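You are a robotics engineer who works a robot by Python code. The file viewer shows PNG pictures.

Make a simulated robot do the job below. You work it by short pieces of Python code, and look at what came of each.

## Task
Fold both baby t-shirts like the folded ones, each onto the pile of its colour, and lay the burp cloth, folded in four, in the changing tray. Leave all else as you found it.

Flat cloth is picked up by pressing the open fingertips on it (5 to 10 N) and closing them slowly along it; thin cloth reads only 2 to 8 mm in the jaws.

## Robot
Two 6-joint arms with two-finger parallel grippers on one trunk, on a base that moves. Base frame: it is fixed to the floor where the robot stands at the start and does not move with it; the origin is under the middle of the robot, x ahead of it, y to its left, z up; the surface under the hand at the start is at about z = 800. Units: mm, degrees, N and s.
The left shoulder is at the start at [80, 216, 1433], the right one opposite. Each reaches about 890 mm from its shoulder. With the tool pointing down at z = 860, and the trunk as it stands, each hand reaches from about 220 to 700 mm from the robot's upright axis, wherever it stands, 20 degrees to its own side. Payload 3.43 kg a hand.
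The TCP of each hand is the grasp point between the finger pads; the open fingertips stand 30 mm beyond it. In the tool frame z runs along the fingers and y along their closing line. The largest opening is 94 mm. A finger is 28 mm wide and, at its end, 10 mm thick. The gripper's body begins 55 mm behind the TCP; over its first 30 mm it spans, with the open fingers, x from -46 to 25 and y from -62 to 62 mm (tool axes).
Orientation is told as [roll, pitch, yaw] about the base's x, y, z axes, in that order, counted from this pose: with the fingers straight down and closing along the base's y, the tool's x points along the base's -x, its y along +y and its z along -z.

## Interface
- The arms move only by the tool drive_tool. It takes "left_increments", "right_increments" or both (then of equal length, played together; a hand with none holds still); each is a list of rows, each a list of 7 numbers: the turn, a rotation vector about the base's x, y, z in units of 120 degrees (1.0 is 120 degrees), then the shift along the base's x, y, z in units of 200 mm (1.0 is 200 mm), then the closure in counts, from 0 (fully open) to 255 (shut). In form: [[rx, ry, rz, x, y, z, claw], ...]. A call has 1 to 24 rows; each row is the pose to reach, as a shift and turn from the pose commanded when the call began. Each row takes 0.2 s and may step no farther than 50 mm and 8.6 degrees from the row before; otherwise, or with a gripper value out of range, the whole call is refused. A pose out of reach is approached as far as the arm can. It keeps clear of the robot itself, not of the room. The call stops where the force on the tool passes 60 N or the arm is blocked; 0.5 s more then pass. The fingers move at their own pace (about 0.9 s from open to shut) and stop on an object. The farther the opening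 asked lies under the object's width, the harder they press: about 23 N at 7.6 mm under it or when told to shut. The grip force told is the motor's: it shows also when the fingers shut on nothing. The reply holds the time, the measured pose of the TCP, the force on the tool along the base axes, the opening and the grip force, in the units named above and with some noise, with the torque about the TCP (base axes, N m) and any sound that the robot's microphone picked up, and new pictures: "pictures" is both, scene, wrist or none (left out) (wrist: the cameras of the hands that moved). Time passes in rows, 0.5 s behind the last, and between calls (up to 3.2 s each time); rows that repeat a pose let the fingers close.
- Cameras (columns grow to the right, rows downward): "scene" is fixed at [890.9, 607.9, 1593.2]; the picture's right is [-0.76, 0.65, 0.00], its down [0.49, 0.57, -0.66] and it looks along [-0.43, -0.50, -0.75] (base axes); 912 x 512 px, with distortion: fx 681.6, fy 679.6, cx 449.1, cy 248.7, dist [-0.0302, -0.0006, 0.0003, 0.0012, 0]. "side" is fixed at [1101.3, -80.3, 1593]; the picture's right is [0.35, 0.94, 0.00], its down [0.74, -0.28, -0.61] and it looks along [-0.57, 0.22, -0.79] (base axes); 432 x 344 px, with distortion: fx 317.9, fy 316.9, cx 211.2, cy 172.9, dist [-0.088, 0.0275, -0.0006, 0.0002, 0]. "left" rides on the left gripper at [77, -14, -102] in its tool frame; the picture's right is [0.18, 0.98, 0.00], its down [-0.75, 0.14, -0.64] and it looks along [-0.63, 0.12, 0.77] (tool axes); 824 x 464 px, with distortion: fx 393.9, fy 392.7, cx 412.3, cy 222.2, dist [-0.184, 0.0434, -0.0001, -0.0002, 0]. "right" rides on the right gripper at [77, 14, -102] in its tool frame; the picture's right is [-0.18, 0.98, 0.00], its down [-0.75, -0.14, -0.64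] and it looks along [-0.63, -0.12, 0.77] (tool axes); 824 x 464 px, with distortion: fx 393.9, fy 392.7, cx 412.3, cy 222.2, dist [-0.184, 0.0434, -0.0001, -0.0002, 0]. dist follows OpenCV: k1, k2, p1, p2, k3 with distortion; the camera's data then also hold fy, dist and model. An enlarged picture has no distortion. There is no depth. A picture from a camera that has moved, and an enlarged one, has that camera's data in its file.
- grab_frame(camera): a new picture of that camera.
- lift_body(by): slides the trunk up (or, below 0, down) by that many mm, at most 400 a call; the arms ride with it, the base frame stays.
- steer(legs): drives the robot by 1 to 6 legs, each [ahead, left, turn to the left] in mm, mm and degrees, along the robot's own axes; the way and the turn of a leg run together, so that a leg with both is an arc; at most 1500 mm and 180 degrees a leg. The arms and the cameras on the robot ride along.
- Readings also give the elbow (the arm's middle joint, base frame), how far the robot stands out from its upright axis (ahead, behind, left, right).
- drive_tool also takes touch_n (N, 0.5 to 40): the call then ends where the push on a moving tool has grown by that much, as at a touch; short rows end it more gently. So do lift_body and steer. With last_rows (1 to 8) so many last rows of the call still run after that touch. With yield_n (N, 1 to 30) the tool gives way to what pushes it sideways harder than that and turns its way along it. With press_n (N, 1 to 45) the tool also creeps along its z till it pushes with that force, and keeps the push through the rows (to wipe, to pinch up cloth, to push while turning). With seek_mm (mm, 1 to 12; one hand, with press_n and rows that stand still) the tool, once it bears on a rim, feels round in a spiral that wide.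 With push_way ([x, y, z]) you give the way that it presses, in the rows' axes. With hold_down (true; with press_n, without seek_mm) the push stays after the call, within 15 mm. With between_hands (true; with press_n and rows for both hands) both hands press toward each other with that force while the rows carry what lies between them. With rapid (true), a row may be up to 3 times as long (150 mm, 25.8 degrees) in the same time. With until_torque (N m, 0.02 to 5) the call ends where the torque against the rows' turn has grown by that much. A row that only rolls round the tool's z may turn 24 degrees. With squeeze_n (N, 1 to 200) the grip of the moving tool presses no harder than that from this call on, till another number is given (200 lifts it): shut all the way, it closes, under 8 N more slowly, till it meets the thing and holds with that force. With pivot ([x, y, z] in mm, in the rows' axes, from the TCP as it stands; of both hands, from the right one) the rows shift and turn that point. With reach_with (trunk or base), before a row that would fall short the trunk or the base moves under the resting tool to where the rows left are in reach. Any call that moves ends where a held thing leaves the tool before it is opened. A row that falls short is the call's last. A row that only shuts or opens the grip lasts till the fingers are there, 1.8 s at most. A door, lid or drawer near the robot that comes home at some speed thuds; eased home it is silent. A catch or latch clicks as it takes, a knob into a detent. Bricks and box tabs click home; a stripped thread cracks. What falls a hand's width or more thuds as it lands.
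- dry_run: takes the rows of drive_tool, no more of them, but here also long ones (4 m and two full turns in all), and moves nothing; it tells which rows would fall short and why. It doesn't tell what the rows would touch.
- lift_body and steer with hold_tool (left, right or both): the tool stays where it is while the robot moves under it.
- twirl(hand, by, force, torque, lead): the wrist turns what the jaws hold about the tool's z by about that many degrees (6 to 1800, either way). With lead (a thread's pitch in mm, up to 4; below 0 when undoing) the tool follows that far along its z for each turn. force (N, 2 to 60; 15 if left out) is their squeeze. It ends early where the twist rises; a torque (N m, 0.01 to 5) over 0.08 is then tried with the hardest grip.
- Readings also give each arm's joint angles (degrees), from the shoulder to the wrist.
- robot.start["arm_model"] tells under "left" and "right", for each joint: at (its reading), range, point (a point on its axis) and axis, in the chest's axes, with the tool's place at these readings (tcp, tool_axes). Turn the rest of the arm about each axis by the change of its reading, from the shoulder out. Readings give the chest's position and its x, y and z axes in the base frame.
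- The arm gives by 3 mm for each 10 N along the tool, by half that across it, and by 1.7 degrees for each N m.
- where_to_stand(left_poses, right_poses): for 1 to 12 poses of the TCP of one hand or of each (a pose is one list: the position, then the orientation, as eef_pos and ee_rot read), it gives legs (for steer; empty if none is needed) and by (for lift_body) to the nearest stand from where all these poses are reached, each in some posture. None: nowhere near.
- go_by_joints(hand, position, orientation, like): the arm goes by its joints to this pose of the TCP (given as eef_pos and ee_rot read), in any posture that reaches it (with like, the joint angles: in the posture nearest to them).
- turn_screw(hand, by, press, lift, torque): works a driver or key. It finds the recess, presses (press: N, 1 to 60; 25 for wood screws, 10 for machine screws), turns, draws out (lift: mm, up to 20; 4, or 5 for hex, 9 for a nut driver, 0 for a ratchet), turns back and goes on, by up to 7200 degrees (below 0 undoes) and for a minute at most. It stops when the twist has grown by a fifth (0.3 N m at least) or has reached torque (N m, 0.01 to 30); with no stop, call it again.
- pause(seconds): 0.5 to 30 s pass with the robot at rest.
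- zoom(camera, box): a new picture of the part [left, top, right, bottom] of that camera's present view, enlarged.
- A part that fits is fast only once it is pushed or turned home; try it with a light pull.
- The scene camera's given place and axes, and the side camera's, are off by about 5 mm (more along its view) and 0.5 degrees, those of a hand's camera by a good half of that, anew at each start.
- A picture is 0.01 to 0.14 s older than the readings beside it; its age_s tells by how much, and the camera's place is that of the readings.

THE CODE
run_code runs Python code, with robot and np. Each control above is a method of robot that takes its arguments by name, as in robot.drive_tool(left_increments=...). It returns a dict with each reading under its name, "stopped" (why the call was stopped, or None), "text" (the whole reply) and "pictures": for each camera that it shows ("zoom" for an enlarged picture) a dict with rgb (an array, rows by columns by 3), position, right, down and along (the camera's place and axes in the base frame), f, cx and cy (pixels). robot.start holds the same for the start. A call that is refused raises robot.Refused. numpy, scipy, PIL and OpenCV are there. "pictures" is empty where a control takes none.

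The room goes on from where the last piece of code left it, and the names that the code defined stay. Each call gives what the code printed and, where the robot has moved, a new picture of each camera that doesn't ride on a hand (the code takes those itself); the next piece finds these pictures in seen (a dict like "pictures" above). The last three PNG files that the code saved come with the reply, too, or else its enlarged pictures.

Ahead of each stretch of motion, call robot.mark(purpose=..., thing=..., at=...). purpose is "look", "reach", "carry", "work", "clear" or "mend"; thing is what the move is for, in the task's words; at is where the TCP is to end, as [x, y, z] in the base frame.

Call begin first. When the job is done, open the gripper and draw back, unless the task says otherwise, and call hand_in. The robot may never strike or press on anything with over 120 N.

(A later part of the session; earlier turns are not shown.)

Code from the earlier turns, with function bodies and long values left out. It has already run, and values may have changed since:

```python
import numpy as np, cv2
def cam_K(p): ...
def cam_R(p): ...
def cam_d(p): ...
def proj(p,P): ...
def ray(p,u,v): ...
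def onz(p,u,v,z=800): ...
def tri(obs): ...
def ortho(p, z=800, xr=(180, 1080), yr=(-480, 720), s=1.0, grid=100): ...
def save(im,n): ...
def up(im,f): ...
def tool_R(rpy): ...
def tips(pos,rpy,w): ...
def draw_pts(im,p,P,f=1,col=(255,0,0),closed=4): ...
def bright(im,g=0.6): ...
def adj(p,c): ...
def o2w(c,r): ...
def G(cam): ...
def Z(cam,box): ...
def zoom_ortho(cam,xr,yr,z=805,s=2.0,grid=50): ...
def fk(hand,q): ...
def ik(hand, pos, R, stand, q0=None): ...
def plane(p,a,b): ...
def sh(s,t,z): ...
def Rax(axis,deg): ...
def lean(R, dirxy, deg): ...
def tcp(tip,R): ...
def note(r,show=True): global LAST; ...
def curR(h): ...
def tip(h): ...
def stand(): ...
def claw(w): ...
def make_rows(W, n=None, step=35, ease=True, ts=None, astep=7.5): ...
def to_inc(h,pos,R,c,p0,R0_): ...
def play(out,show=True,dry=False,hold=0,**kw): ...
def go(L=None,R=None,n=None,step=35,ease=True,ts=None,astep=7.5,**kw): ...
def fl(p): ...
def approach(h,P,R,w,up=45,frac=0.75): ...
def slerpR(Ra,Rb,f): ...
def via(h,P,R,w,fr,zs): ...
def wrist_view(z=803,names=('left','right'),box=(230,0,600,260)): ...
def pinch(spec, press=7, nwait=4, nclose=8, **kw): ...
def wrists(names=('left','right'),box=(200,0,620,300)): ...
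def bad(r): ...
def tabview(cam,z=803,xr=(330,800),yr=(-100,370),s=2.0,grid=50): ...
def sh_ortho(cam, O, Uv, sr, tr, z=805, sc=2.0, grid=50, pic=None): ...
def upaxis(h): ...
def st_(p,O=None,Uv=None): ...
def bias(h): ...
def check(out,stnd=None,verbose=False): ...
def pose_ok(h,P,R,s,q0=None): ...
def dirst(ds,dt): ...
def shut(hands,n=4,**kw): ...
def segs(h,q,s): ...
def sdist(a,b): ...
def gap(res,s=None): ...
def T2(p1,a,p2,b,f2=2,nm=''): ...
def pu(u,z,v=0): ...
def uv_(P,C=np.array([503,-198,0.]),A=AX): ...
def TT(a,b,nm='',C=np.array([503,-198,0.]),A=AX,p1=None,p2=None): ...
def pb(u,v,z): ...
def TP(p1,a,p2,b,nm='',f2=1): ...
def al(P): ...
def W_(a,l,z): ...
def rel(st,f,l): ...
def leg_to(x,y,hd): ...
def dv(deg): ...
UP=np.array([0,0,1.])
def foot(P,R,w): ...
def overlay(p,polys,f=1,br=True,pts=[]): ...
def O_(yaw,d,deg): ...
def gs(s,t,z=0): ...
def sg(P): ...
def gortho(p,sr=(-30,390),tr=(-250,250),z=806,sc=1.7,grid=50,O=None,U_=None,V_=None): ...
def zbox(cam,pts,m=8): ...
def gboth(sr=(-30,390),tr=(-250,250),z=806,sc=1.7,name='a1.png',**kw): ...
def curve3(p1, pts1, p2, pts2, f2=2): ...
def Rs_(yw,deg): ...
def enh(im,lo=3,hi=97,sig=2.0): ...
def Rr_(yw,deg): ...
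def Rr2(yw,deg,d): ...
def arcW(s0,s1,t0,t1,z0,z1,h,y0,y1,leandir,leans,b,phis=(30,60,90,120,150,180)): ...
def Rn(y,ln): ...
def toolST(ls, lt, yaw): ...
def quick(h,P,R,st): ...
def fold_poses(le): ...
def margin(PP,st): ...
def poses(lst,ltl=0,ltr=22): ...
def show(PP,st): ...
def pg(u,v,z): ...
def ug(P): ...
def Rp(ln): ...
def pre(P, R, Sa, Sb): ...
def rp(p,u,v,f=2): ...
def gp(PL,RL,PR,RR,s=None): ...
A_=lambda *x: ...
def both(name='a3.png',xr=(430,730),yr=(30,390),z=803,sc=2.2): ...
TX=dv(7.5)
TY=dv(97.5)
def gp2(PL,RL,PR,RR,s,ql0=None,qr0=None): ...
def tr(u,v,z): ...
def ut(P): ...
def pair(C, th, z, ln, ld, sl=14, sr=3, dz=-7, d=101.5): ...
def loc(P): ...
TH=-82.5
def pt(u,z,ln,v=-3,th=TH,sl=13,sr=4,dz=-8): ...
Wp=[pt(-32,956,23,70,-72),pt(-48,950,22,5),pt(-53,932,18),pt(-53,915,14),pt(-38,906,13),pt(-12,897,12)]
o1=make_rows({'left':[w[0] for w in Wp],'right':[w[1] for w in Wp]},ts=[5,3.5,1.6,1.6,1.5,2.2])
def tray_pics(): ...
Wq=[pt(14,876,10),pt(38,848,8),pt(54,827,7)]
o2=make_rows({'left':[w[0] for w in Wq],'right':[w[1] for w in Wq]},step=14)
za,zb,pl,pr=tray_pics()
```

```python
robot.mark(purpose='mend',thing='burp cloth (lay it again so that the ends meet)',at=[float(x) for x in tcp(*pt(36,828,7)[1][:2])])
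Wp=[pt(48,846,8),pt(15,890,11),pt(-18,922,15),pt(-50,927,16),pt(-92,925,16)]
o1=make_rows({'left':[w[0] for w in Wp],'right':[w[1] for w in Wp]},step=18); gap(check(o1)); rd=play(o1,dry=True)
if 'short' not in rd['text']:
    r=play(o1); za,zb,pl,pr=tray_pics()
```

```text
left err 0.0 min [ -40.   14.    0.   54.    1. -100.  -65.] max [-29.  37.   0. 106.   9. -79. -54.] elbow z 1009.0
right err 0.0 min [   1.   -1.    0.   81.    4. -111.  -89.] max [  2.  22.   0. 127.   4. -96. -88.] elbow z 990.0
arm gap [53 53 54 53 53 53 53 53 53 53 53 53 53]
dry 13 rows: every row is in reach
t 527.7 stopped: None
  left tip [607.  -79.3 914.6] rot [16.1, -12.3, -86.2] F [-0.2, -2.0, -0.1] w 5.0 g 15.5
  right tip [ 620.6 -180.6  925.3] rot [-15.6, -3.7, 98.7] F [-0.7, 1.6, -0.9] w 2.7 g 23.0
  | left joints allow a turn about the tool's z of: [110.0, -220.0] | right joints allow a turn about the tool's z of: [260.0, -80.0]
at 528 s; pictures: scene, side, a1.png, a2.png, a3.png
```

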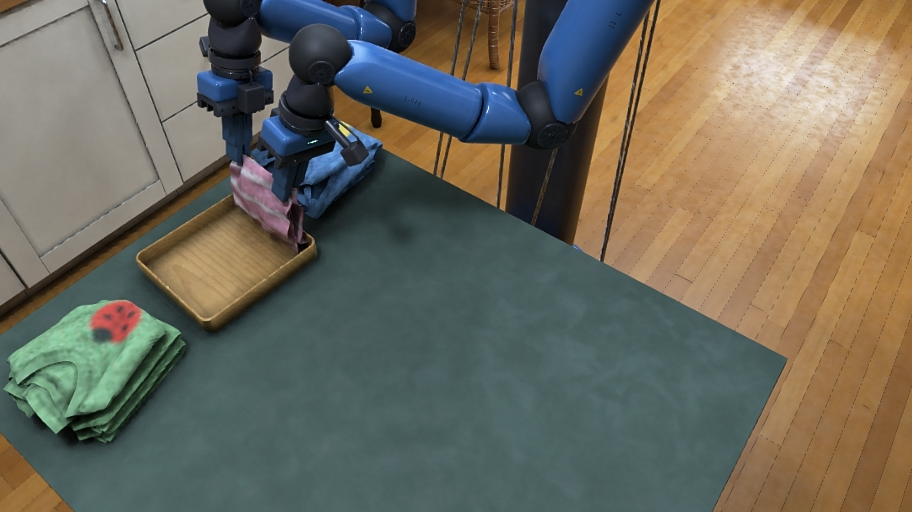

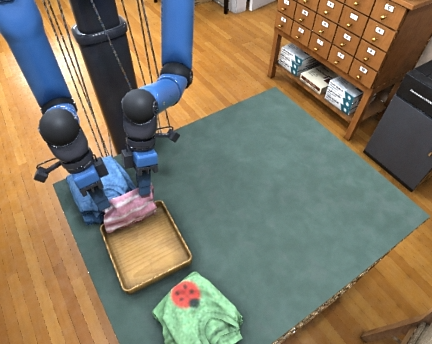

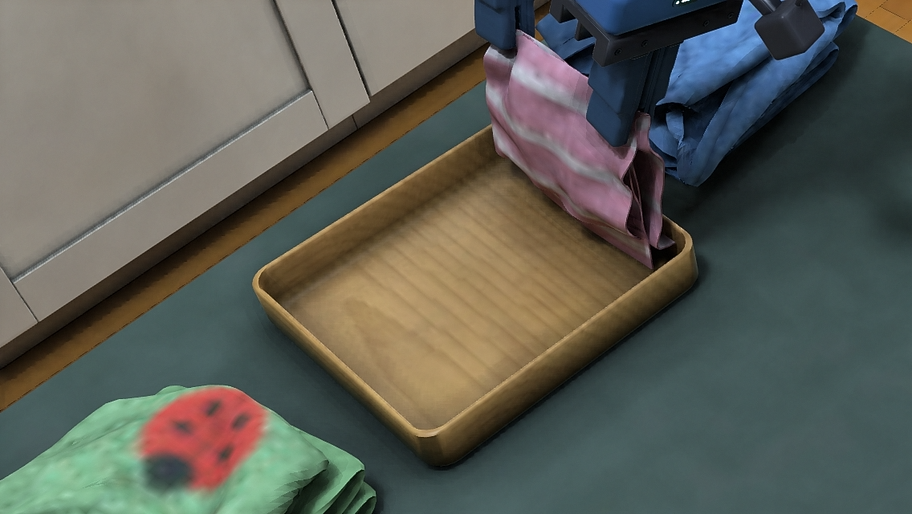

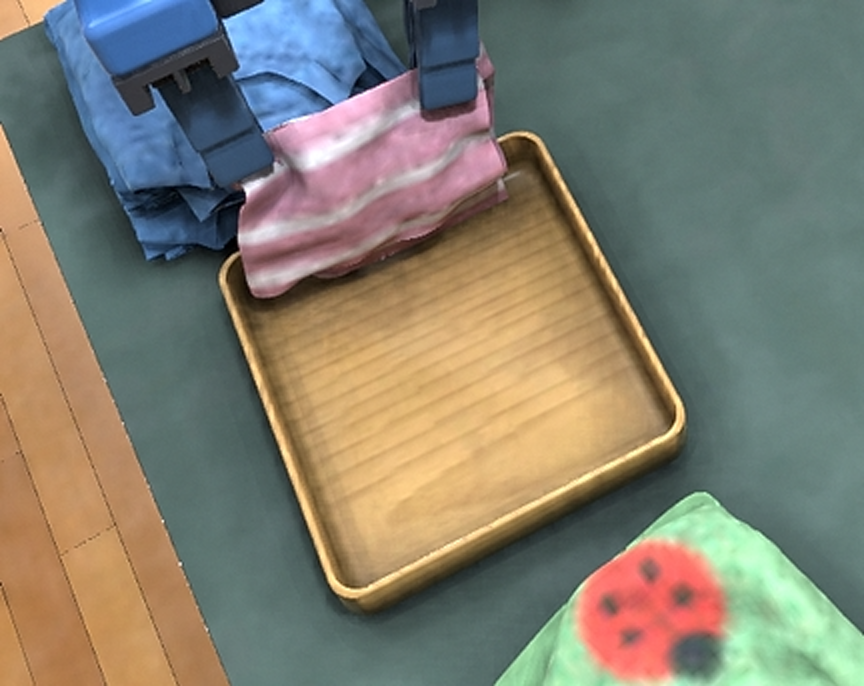

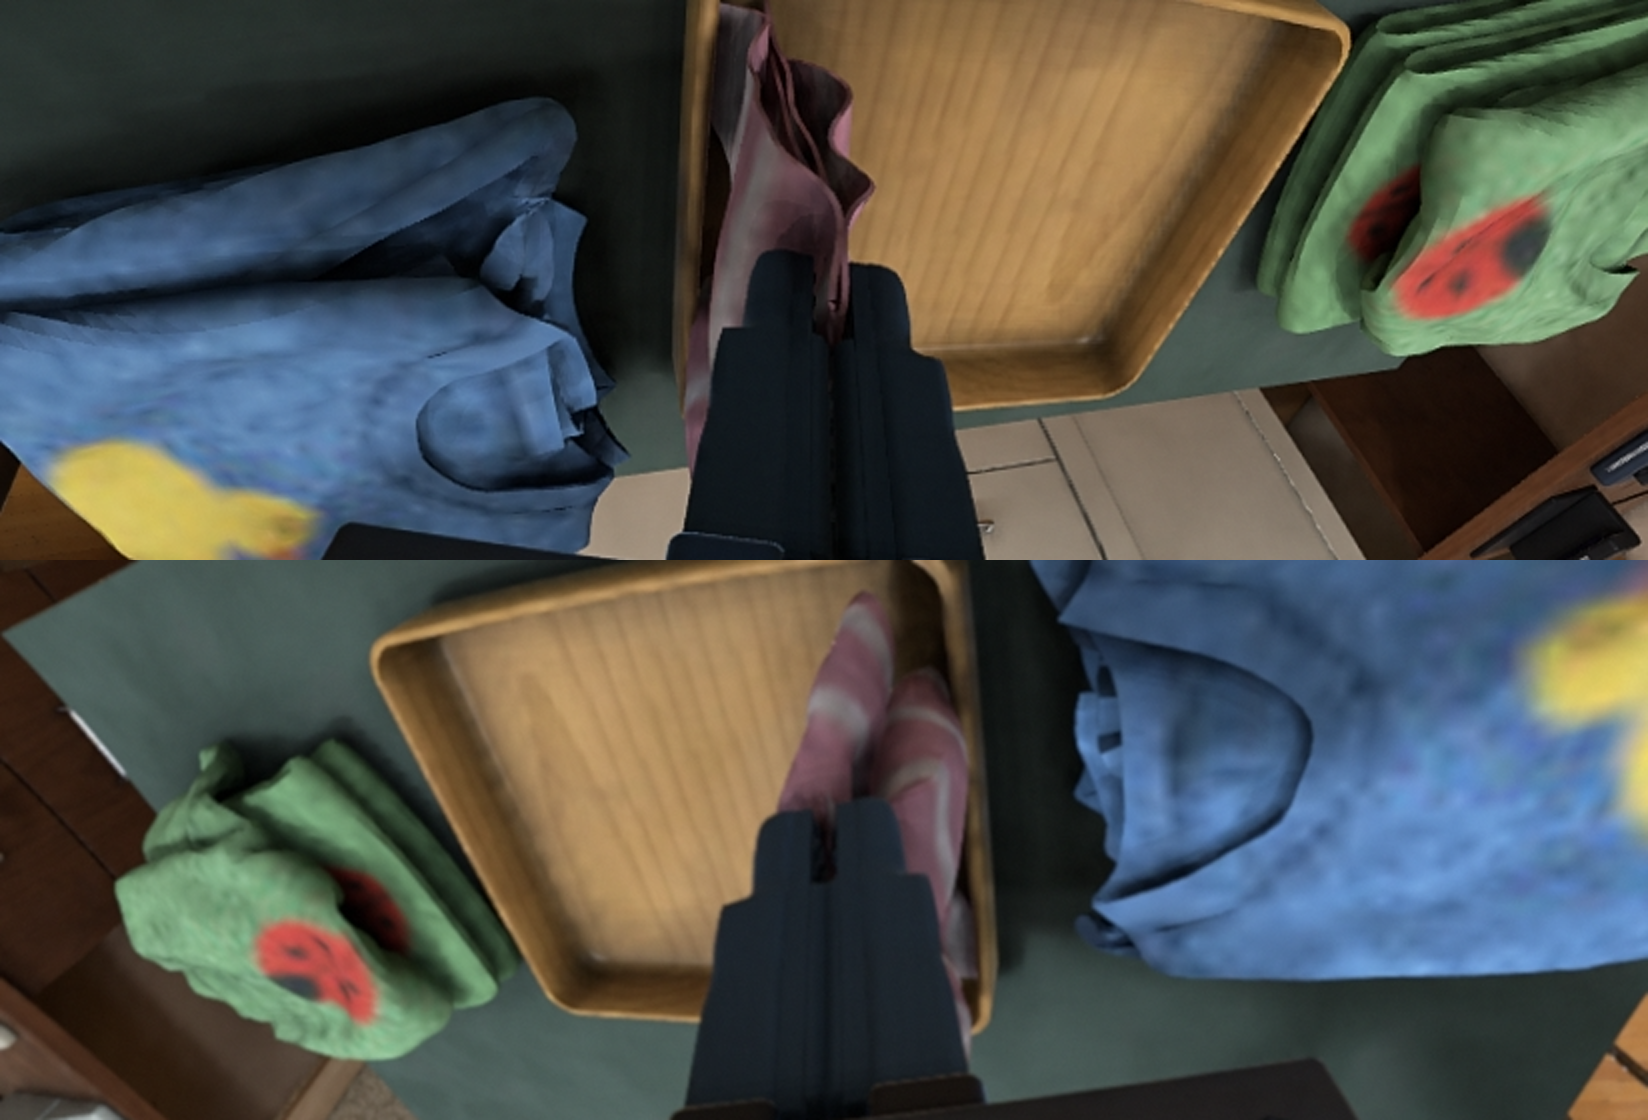

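```python
Wq=[pt(-92,913,15),pt(-76,905,14),pt(-48,897,13),pt(-14,879,11),pt(17,855,9),pt(40,835,7)]
o2=make_rows({'left':[w[0] for w in Wq],'right':[w[1] for w in Wq]},step=14); gap(check(o2)); r=play(o2)
za,zb,pl,pr=tray_pics()
```

```text
left err 0.0 min [-40.  14.   0.  58.   1. -99. -64.] max [-29.  35.   0. 105.   8. -81. -54.] elbow z 1009.0
right err 0.0 min [   1.   -1.    0.   84.    4. -110.  -89.] max [  2.  20.   0. 126.   4. -97. -88.] elbow z 990.0
arm gap [53 53 53 53 53 53 53 53 53 53 53 53 53 53]
t 531.2 stopped: None
  left tip [734.9 -61.3 826.3] rot [7.4, -12.9, -84.4] F [0.3, -0.2, 0.9] w 5.0 g 14.7
  right tip [ 750.7 -162.   834.1] rot [-7.2, -4.0, 98.0] F [0.3, 1.2, -0.1] w 2.7 g 22.9
  | left joints allow a turn about the tool's z of: [100.0, -230.0] | right joints allow a turn about the tool's z of: [260.0, -80.0]
at 531 s; pictures: scene, side, a1.png, a2.png, a3.png
```

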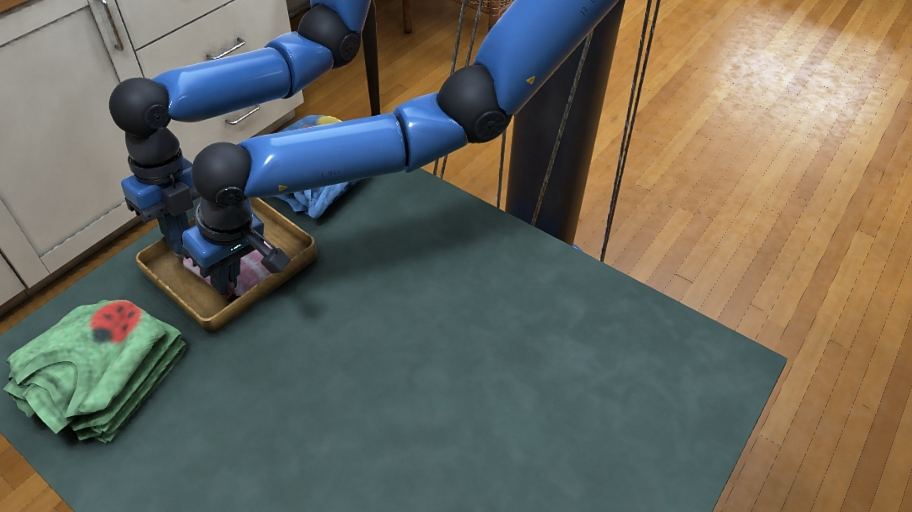

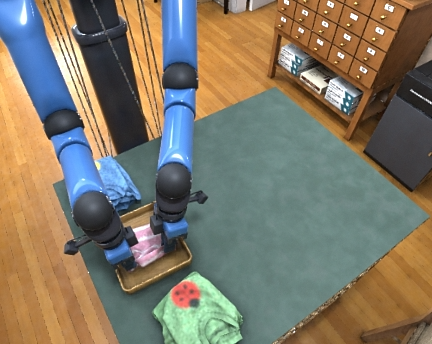

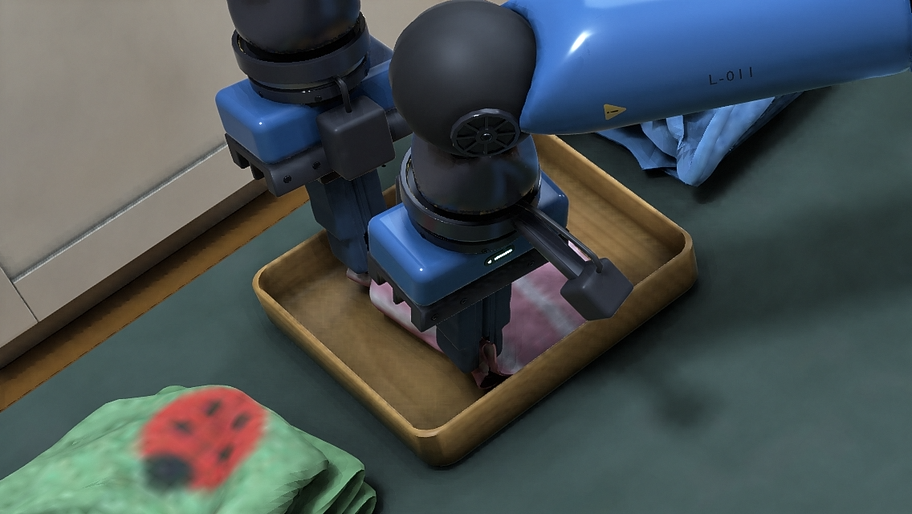

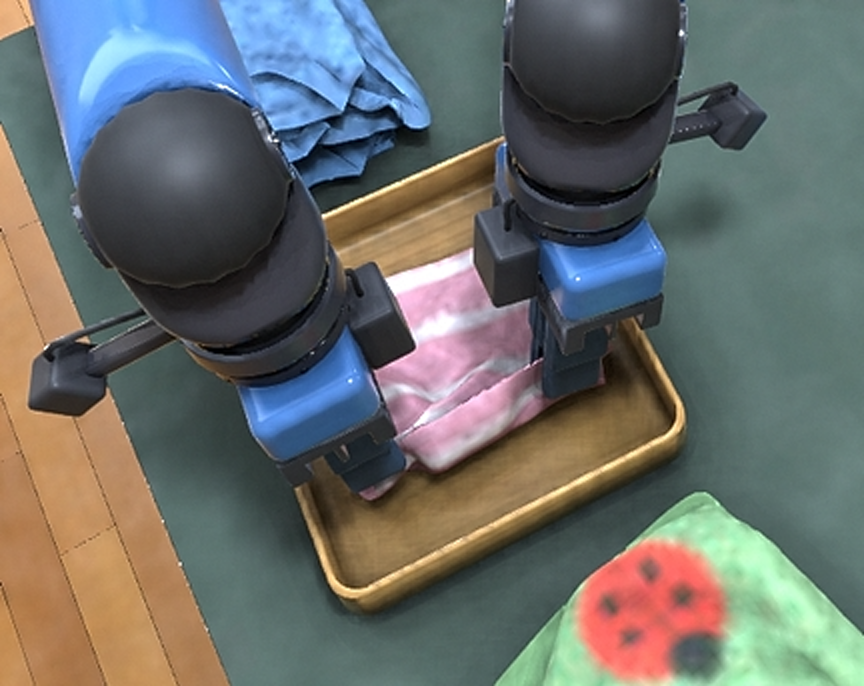

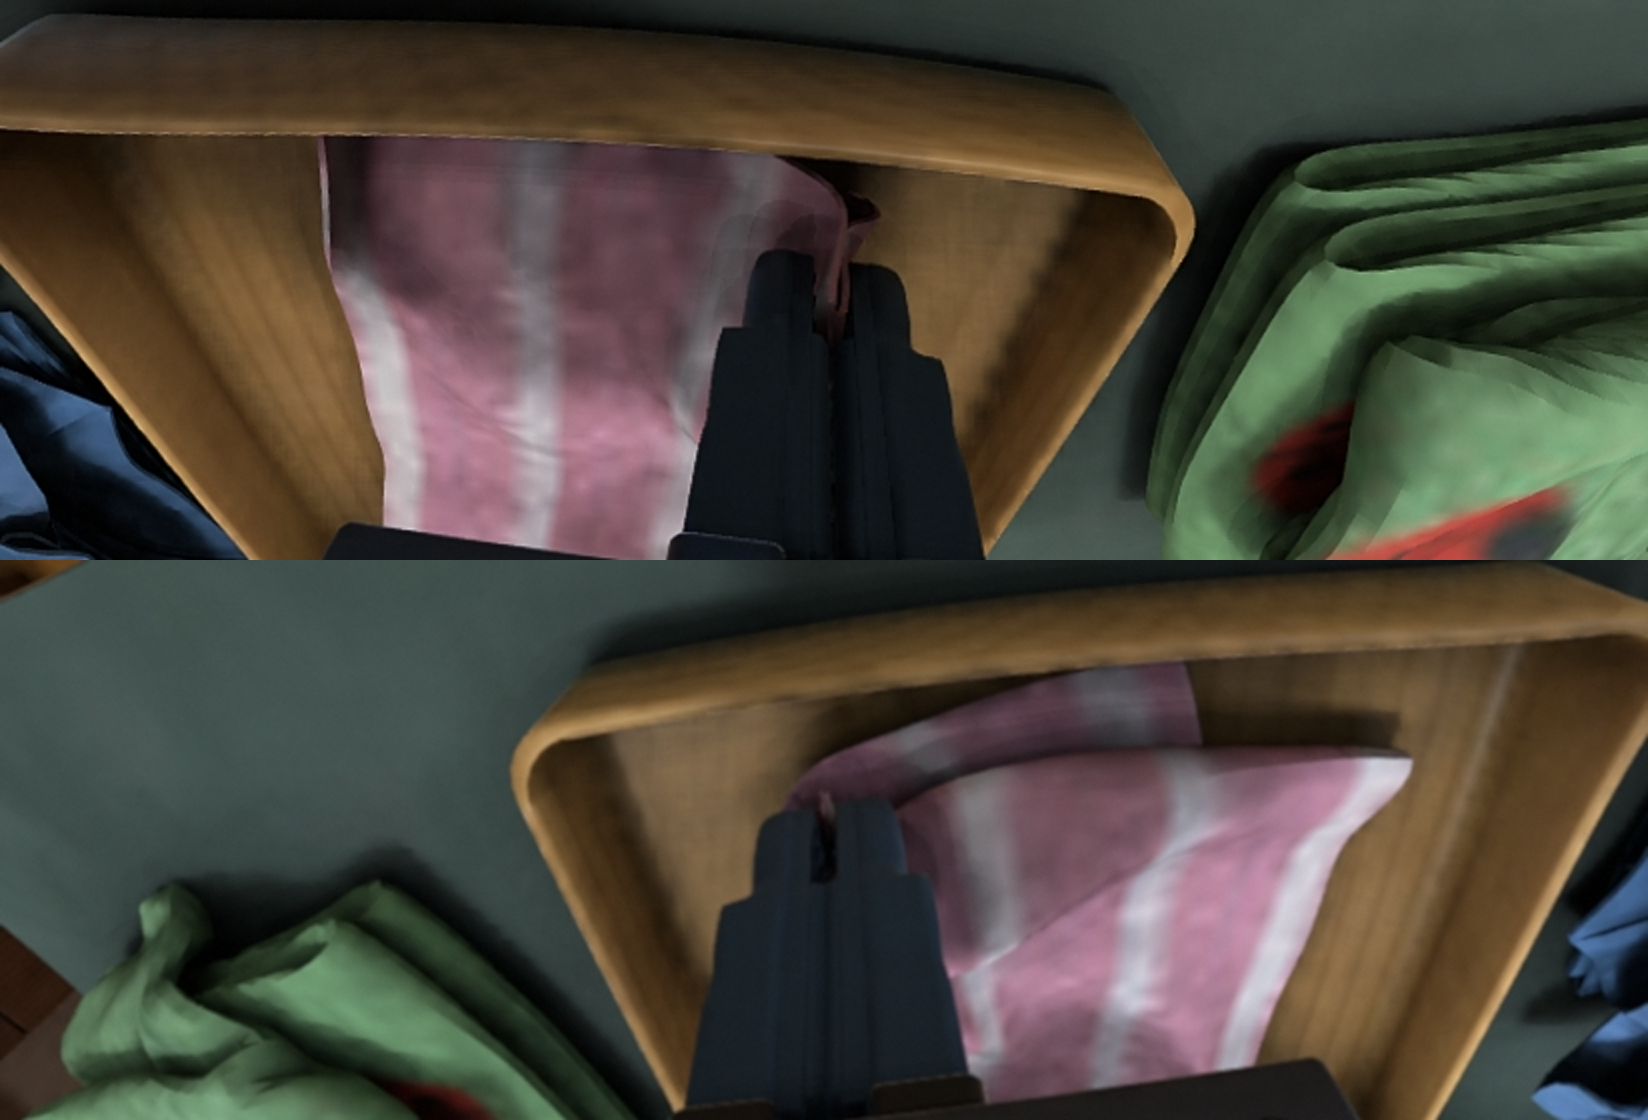

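```python
print('before',ut(onz(pr,1190/2,(680-560)/2,815)),ut(onz(pr,1411/2,(765-560)/2,822)))
Wq=[pt(14,838,7)]
o2=make_rows({'left':[w[0] for w in Wq],'right':[w[1] for w in Wq]},n=5); r=play(o2)
za,zb,pl,pr=tray_pics()
```

```text
before [-30. -78. 815.] [-73. -62. 822.]
t 532.6 stopped: None
  left tip [713.9 -65.6 829.8] rot [7.4, -12.8, -84.4] F [0.4, -0.9, 0.1] w 5.0 g 14.4
  right tip [ 725.4 -164.9  836.7] rot [-7.2, -4.0, 98.0] F [-0.3, 0.1, -0.4] w 2.7 g 22.9
  | left joints allow a turn about the tool's z of: [110.0, -230.0] | right joints allow a turn about the tool's z of: [260.0, -80.0]
at 533 s; pictures: scene, side, a1.png, a2.png, a3.png
```

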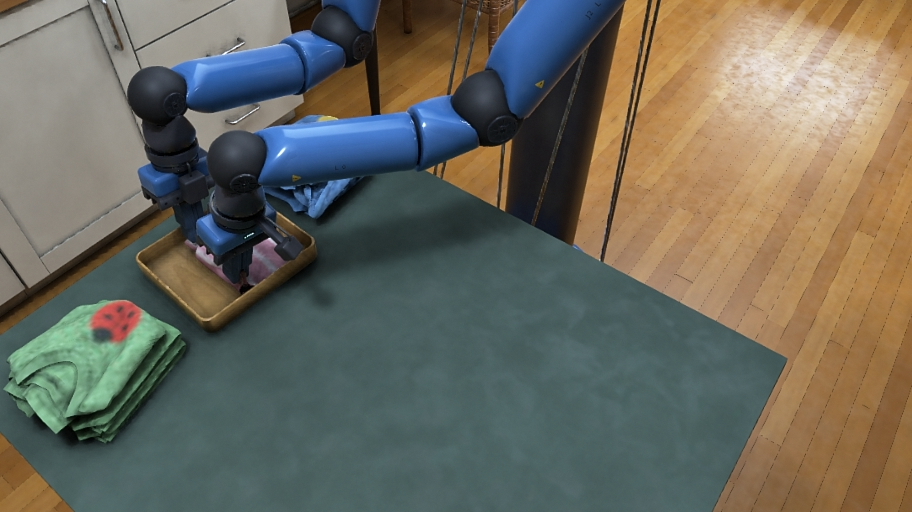

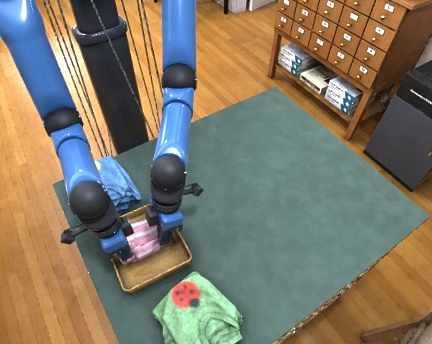

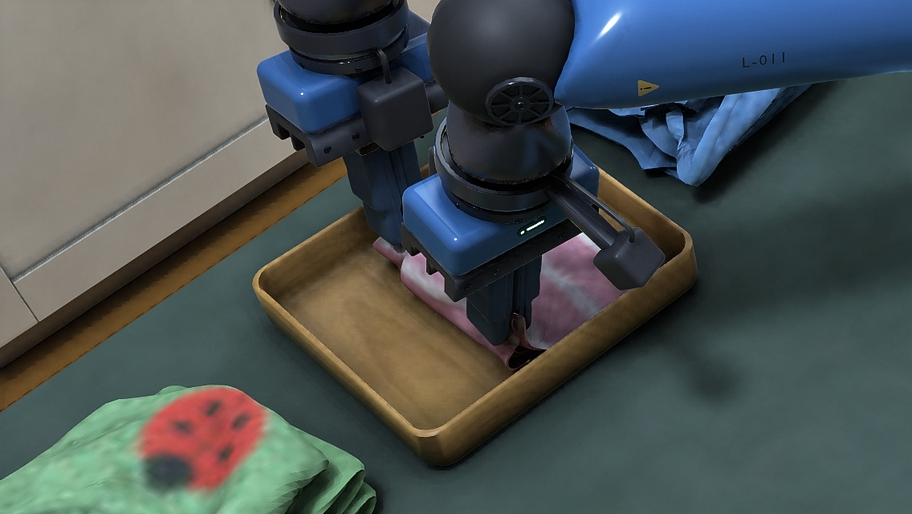

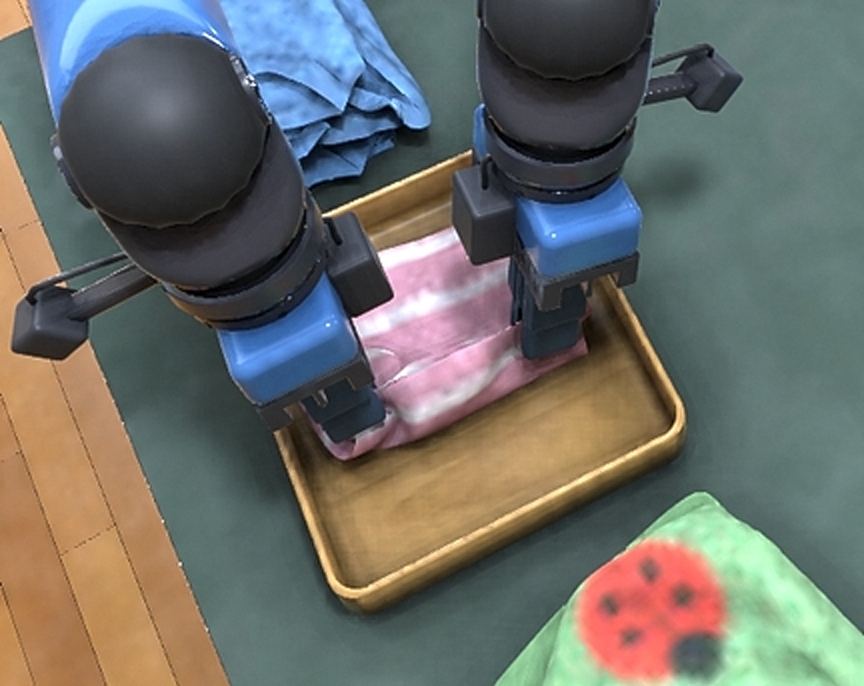

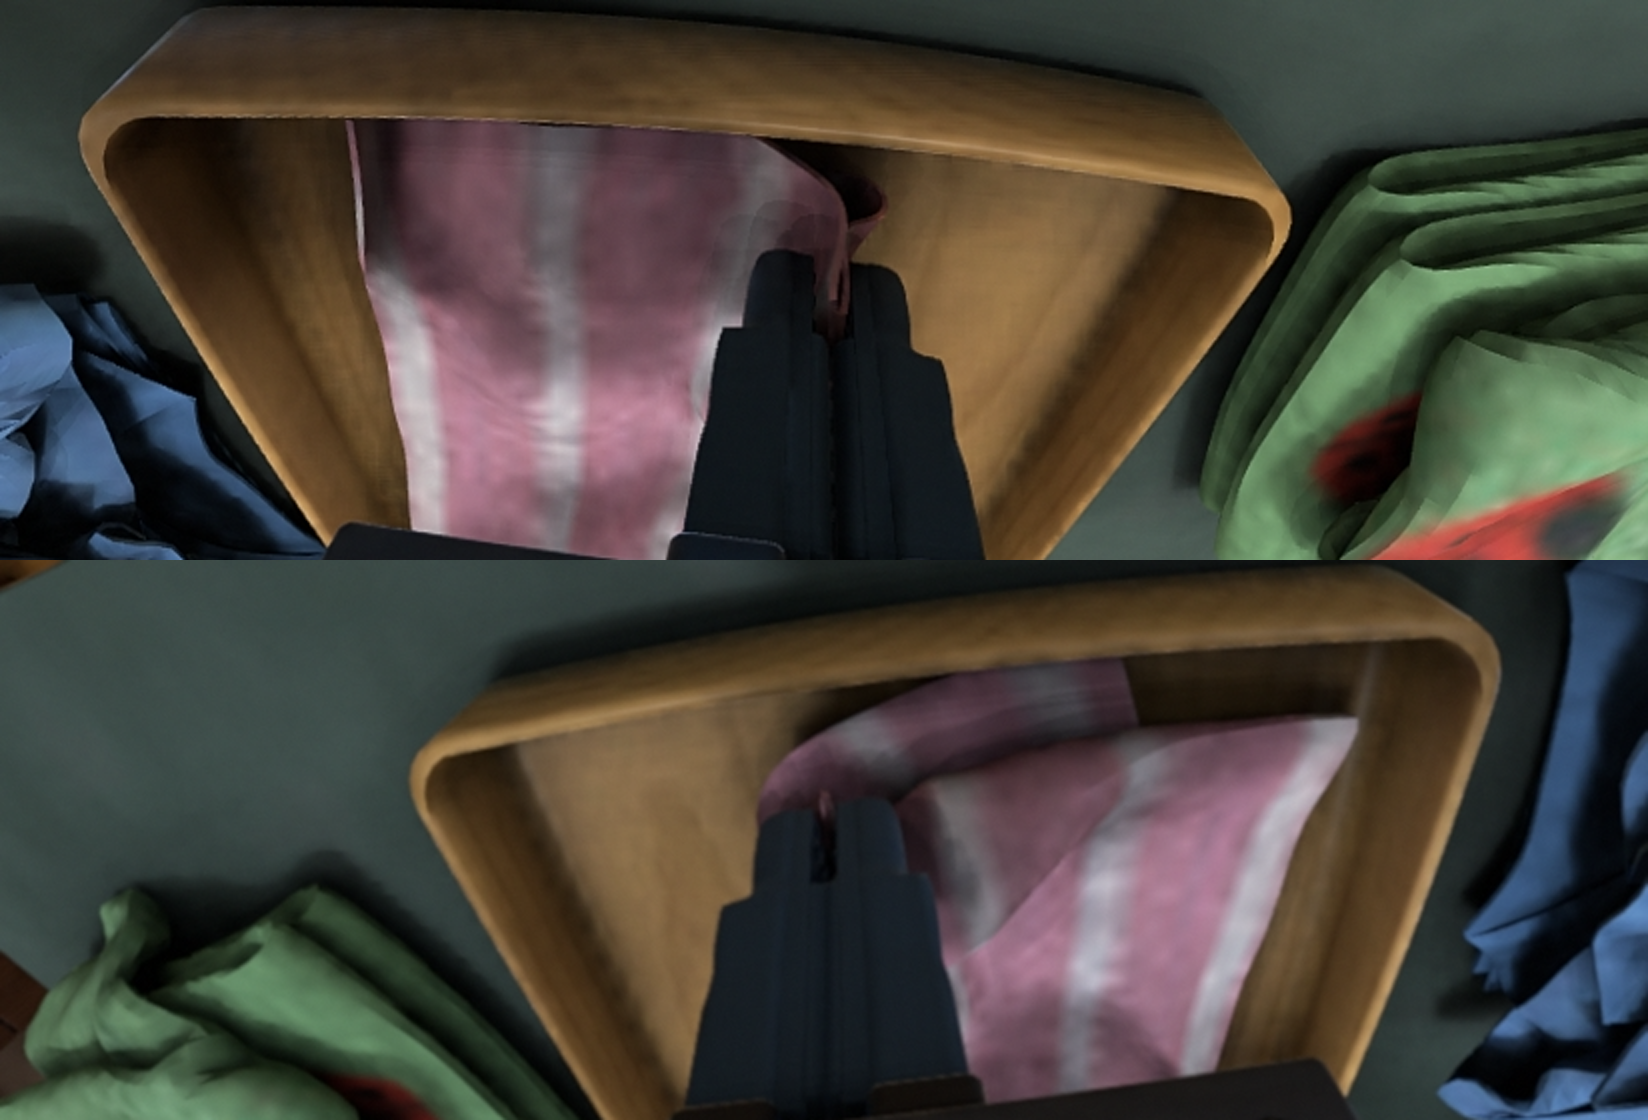

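```python
print('now',ut(onz(pr,1130/2,(690-560)/2,813)),ut(onz(pr,1356/2,(720-560)/2,820)))
robot.mark(purpose='carry',thing='burp cloth, folded in four, into the changing tray',at=[float(x) for x in tcp(*pt(52,818,6)[1][:2])])
Wq=[pt(30,825,6,v=-1,dz=-3),pt(52,819,5,v=0,dz=-1)]
o2=make_rows({'left':[w[0] for w in Wq],'right':[w[1] for w in Wq]},n=6); gap(check(o2)); r=play(o2)
za,zb,pl,pr=tray_pics()
```

```text
now [-46. -75. 813.] [-89. -70. 820.]
left err 0.0 min [-31.  31.   0.  49.   8. -83. -66.] max [-28.  39.   0.  65.  10. -78. -63.] elbow z 1061.0
right err 0.0 min [  1.  17.   0.  76.   4. -99. -89.] max [  1.  24.   0.  89.   4. -95. -89.] elbow z 1016.0
arm gap [52 53 53 53 53 53]
t 534.3 stopped: None
  left tip [747.9 -56.1 819.1] rot [5.0, -13.4, -83.5] F [-1.0, -0.6, 1.1] w 5.0 g 15.5
  right tip [ 764.5 -157.9  821.1] rot [-4.7, -4.1, 97.4] F [0.0, 0.3, 0.9] w 2.7 g 23.0
  | left joints allow a turn about the tool's z of: [100.0, -230.0] | right joints allow a turn about the tool's z of: [260.0, -80.0]
at 534 s; pictures: scene, side, a1.png, a2.png, a3.png
```

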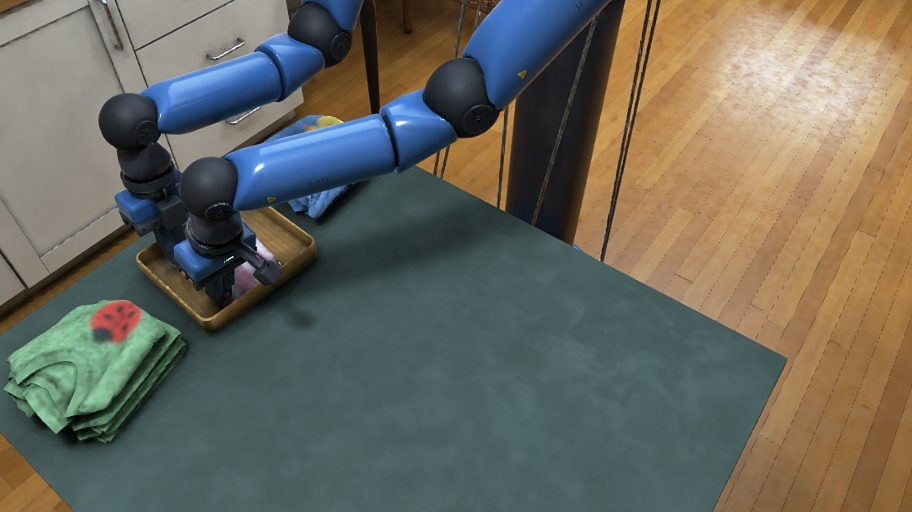

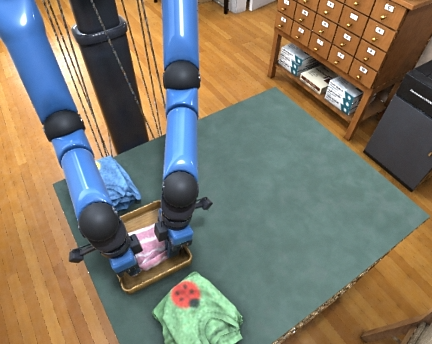

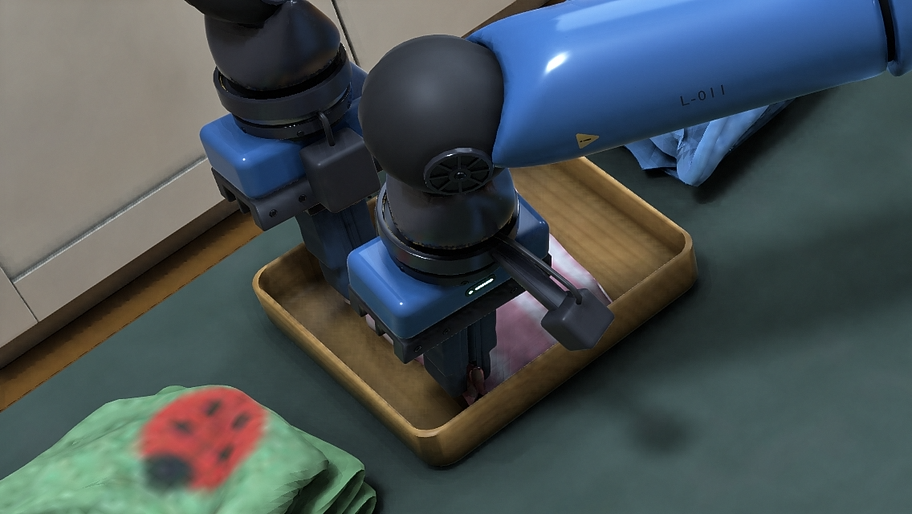

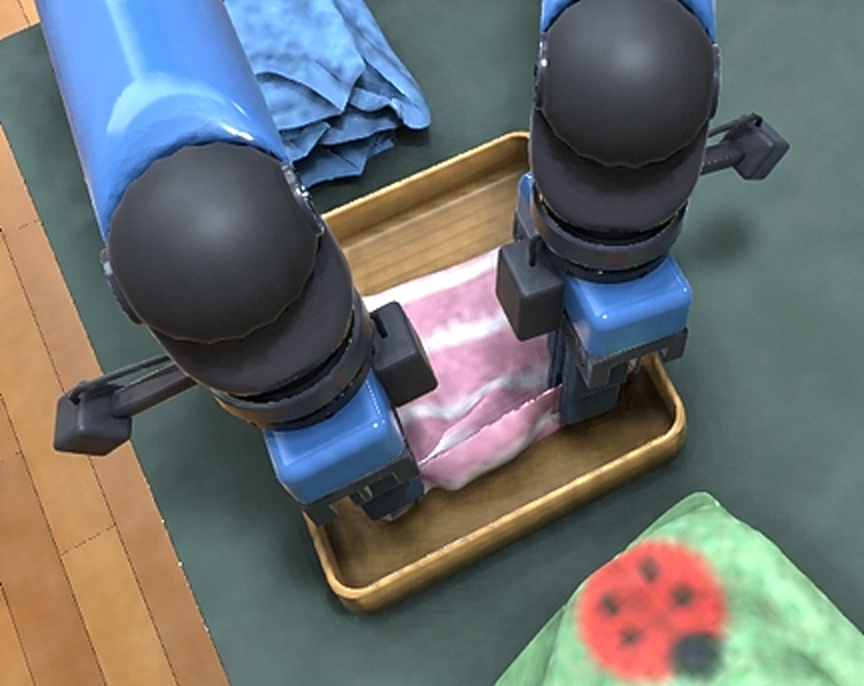

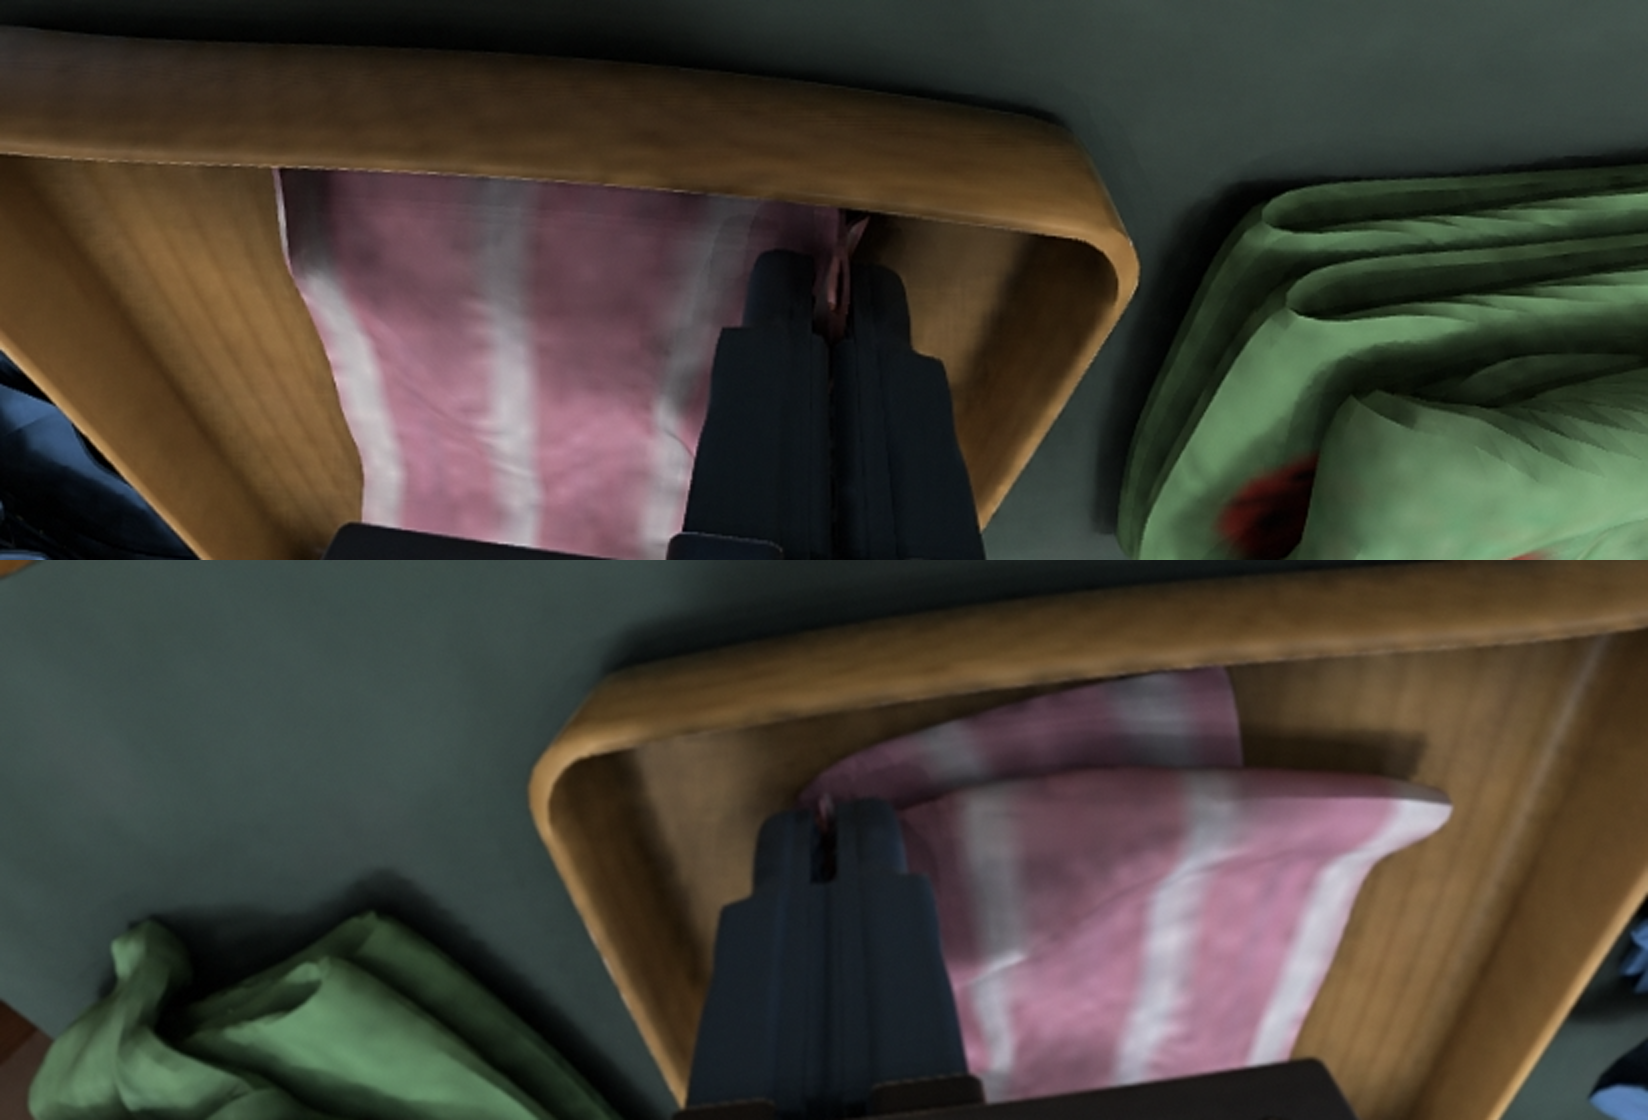

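```python
l0=tip('left'); r0=tip('right'); RL_=curR('left'); RR_=curR('right'); print(ut(l0),ut(r0))
LL=[(l0+TX*2,None,16),(l0+TX*16+UP*1,None,16),(l0+TX*18+UP*30,None,None),(l0+TX*0+TY*25+UP*75,lean(RL_,TX[:2],8),None)]
LR=[(r0+TX*2-UP*2,None,14),(r0+TX*14-UP*2,None,14),(r0+TX*16+UP*28,None,None),(r0+TX*-5-TY*20+UP*75,lean(RR_,TX[:2],8),None)]
robot.mark(purpose='clear',thing='burp cloth',at=[float(x) for x in tcp(*LR[-1][:2])])
o=make_rows({'left':LL,'right':LR},ts=[3.5,2.5,2,2.5],ease=False); gap(check(o)); r=play(o)
za,zb,pl,pr=tray_pics()
```

```text
[ 51.  52. 819.] [ 54. -51. 821.]
left err 0.0 min [-28.  31.   0.  43.   7. -90. -67.] max [-27.  43.   0.  76.  10. -75. -65.] elbow z 1060.0
right err 0.0 min [   1.   20.    0.   71.    4. -102.  -90.] max [  4.  27.   0.  94.   5. -93. -88.] elbow z 1025.0
arm gap [ 56  56  56  56  56  56  56  56  59  76 101]
t 543.0 stopped: None
  left tip [745.3 -31.9 895.2] rot [13.1, -12.6, -85.3] F [0.8, -0.7, -0.1] w 15.6 g 0.0
  right tip [ 760.3 -177.8  896.5] rot [-12.9, -3.9, 97.9] F [-0.2, -0.1, 0.6] w 14.0 g 0.0
  | left joints allow a turn about the tool's z of: [100.0, -230.0] | right joints allow a turn about the tool's z of: [260.0, -80.0]
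at 543 s; pictures: scene, side, a1.png, a2.png, a3.png
```

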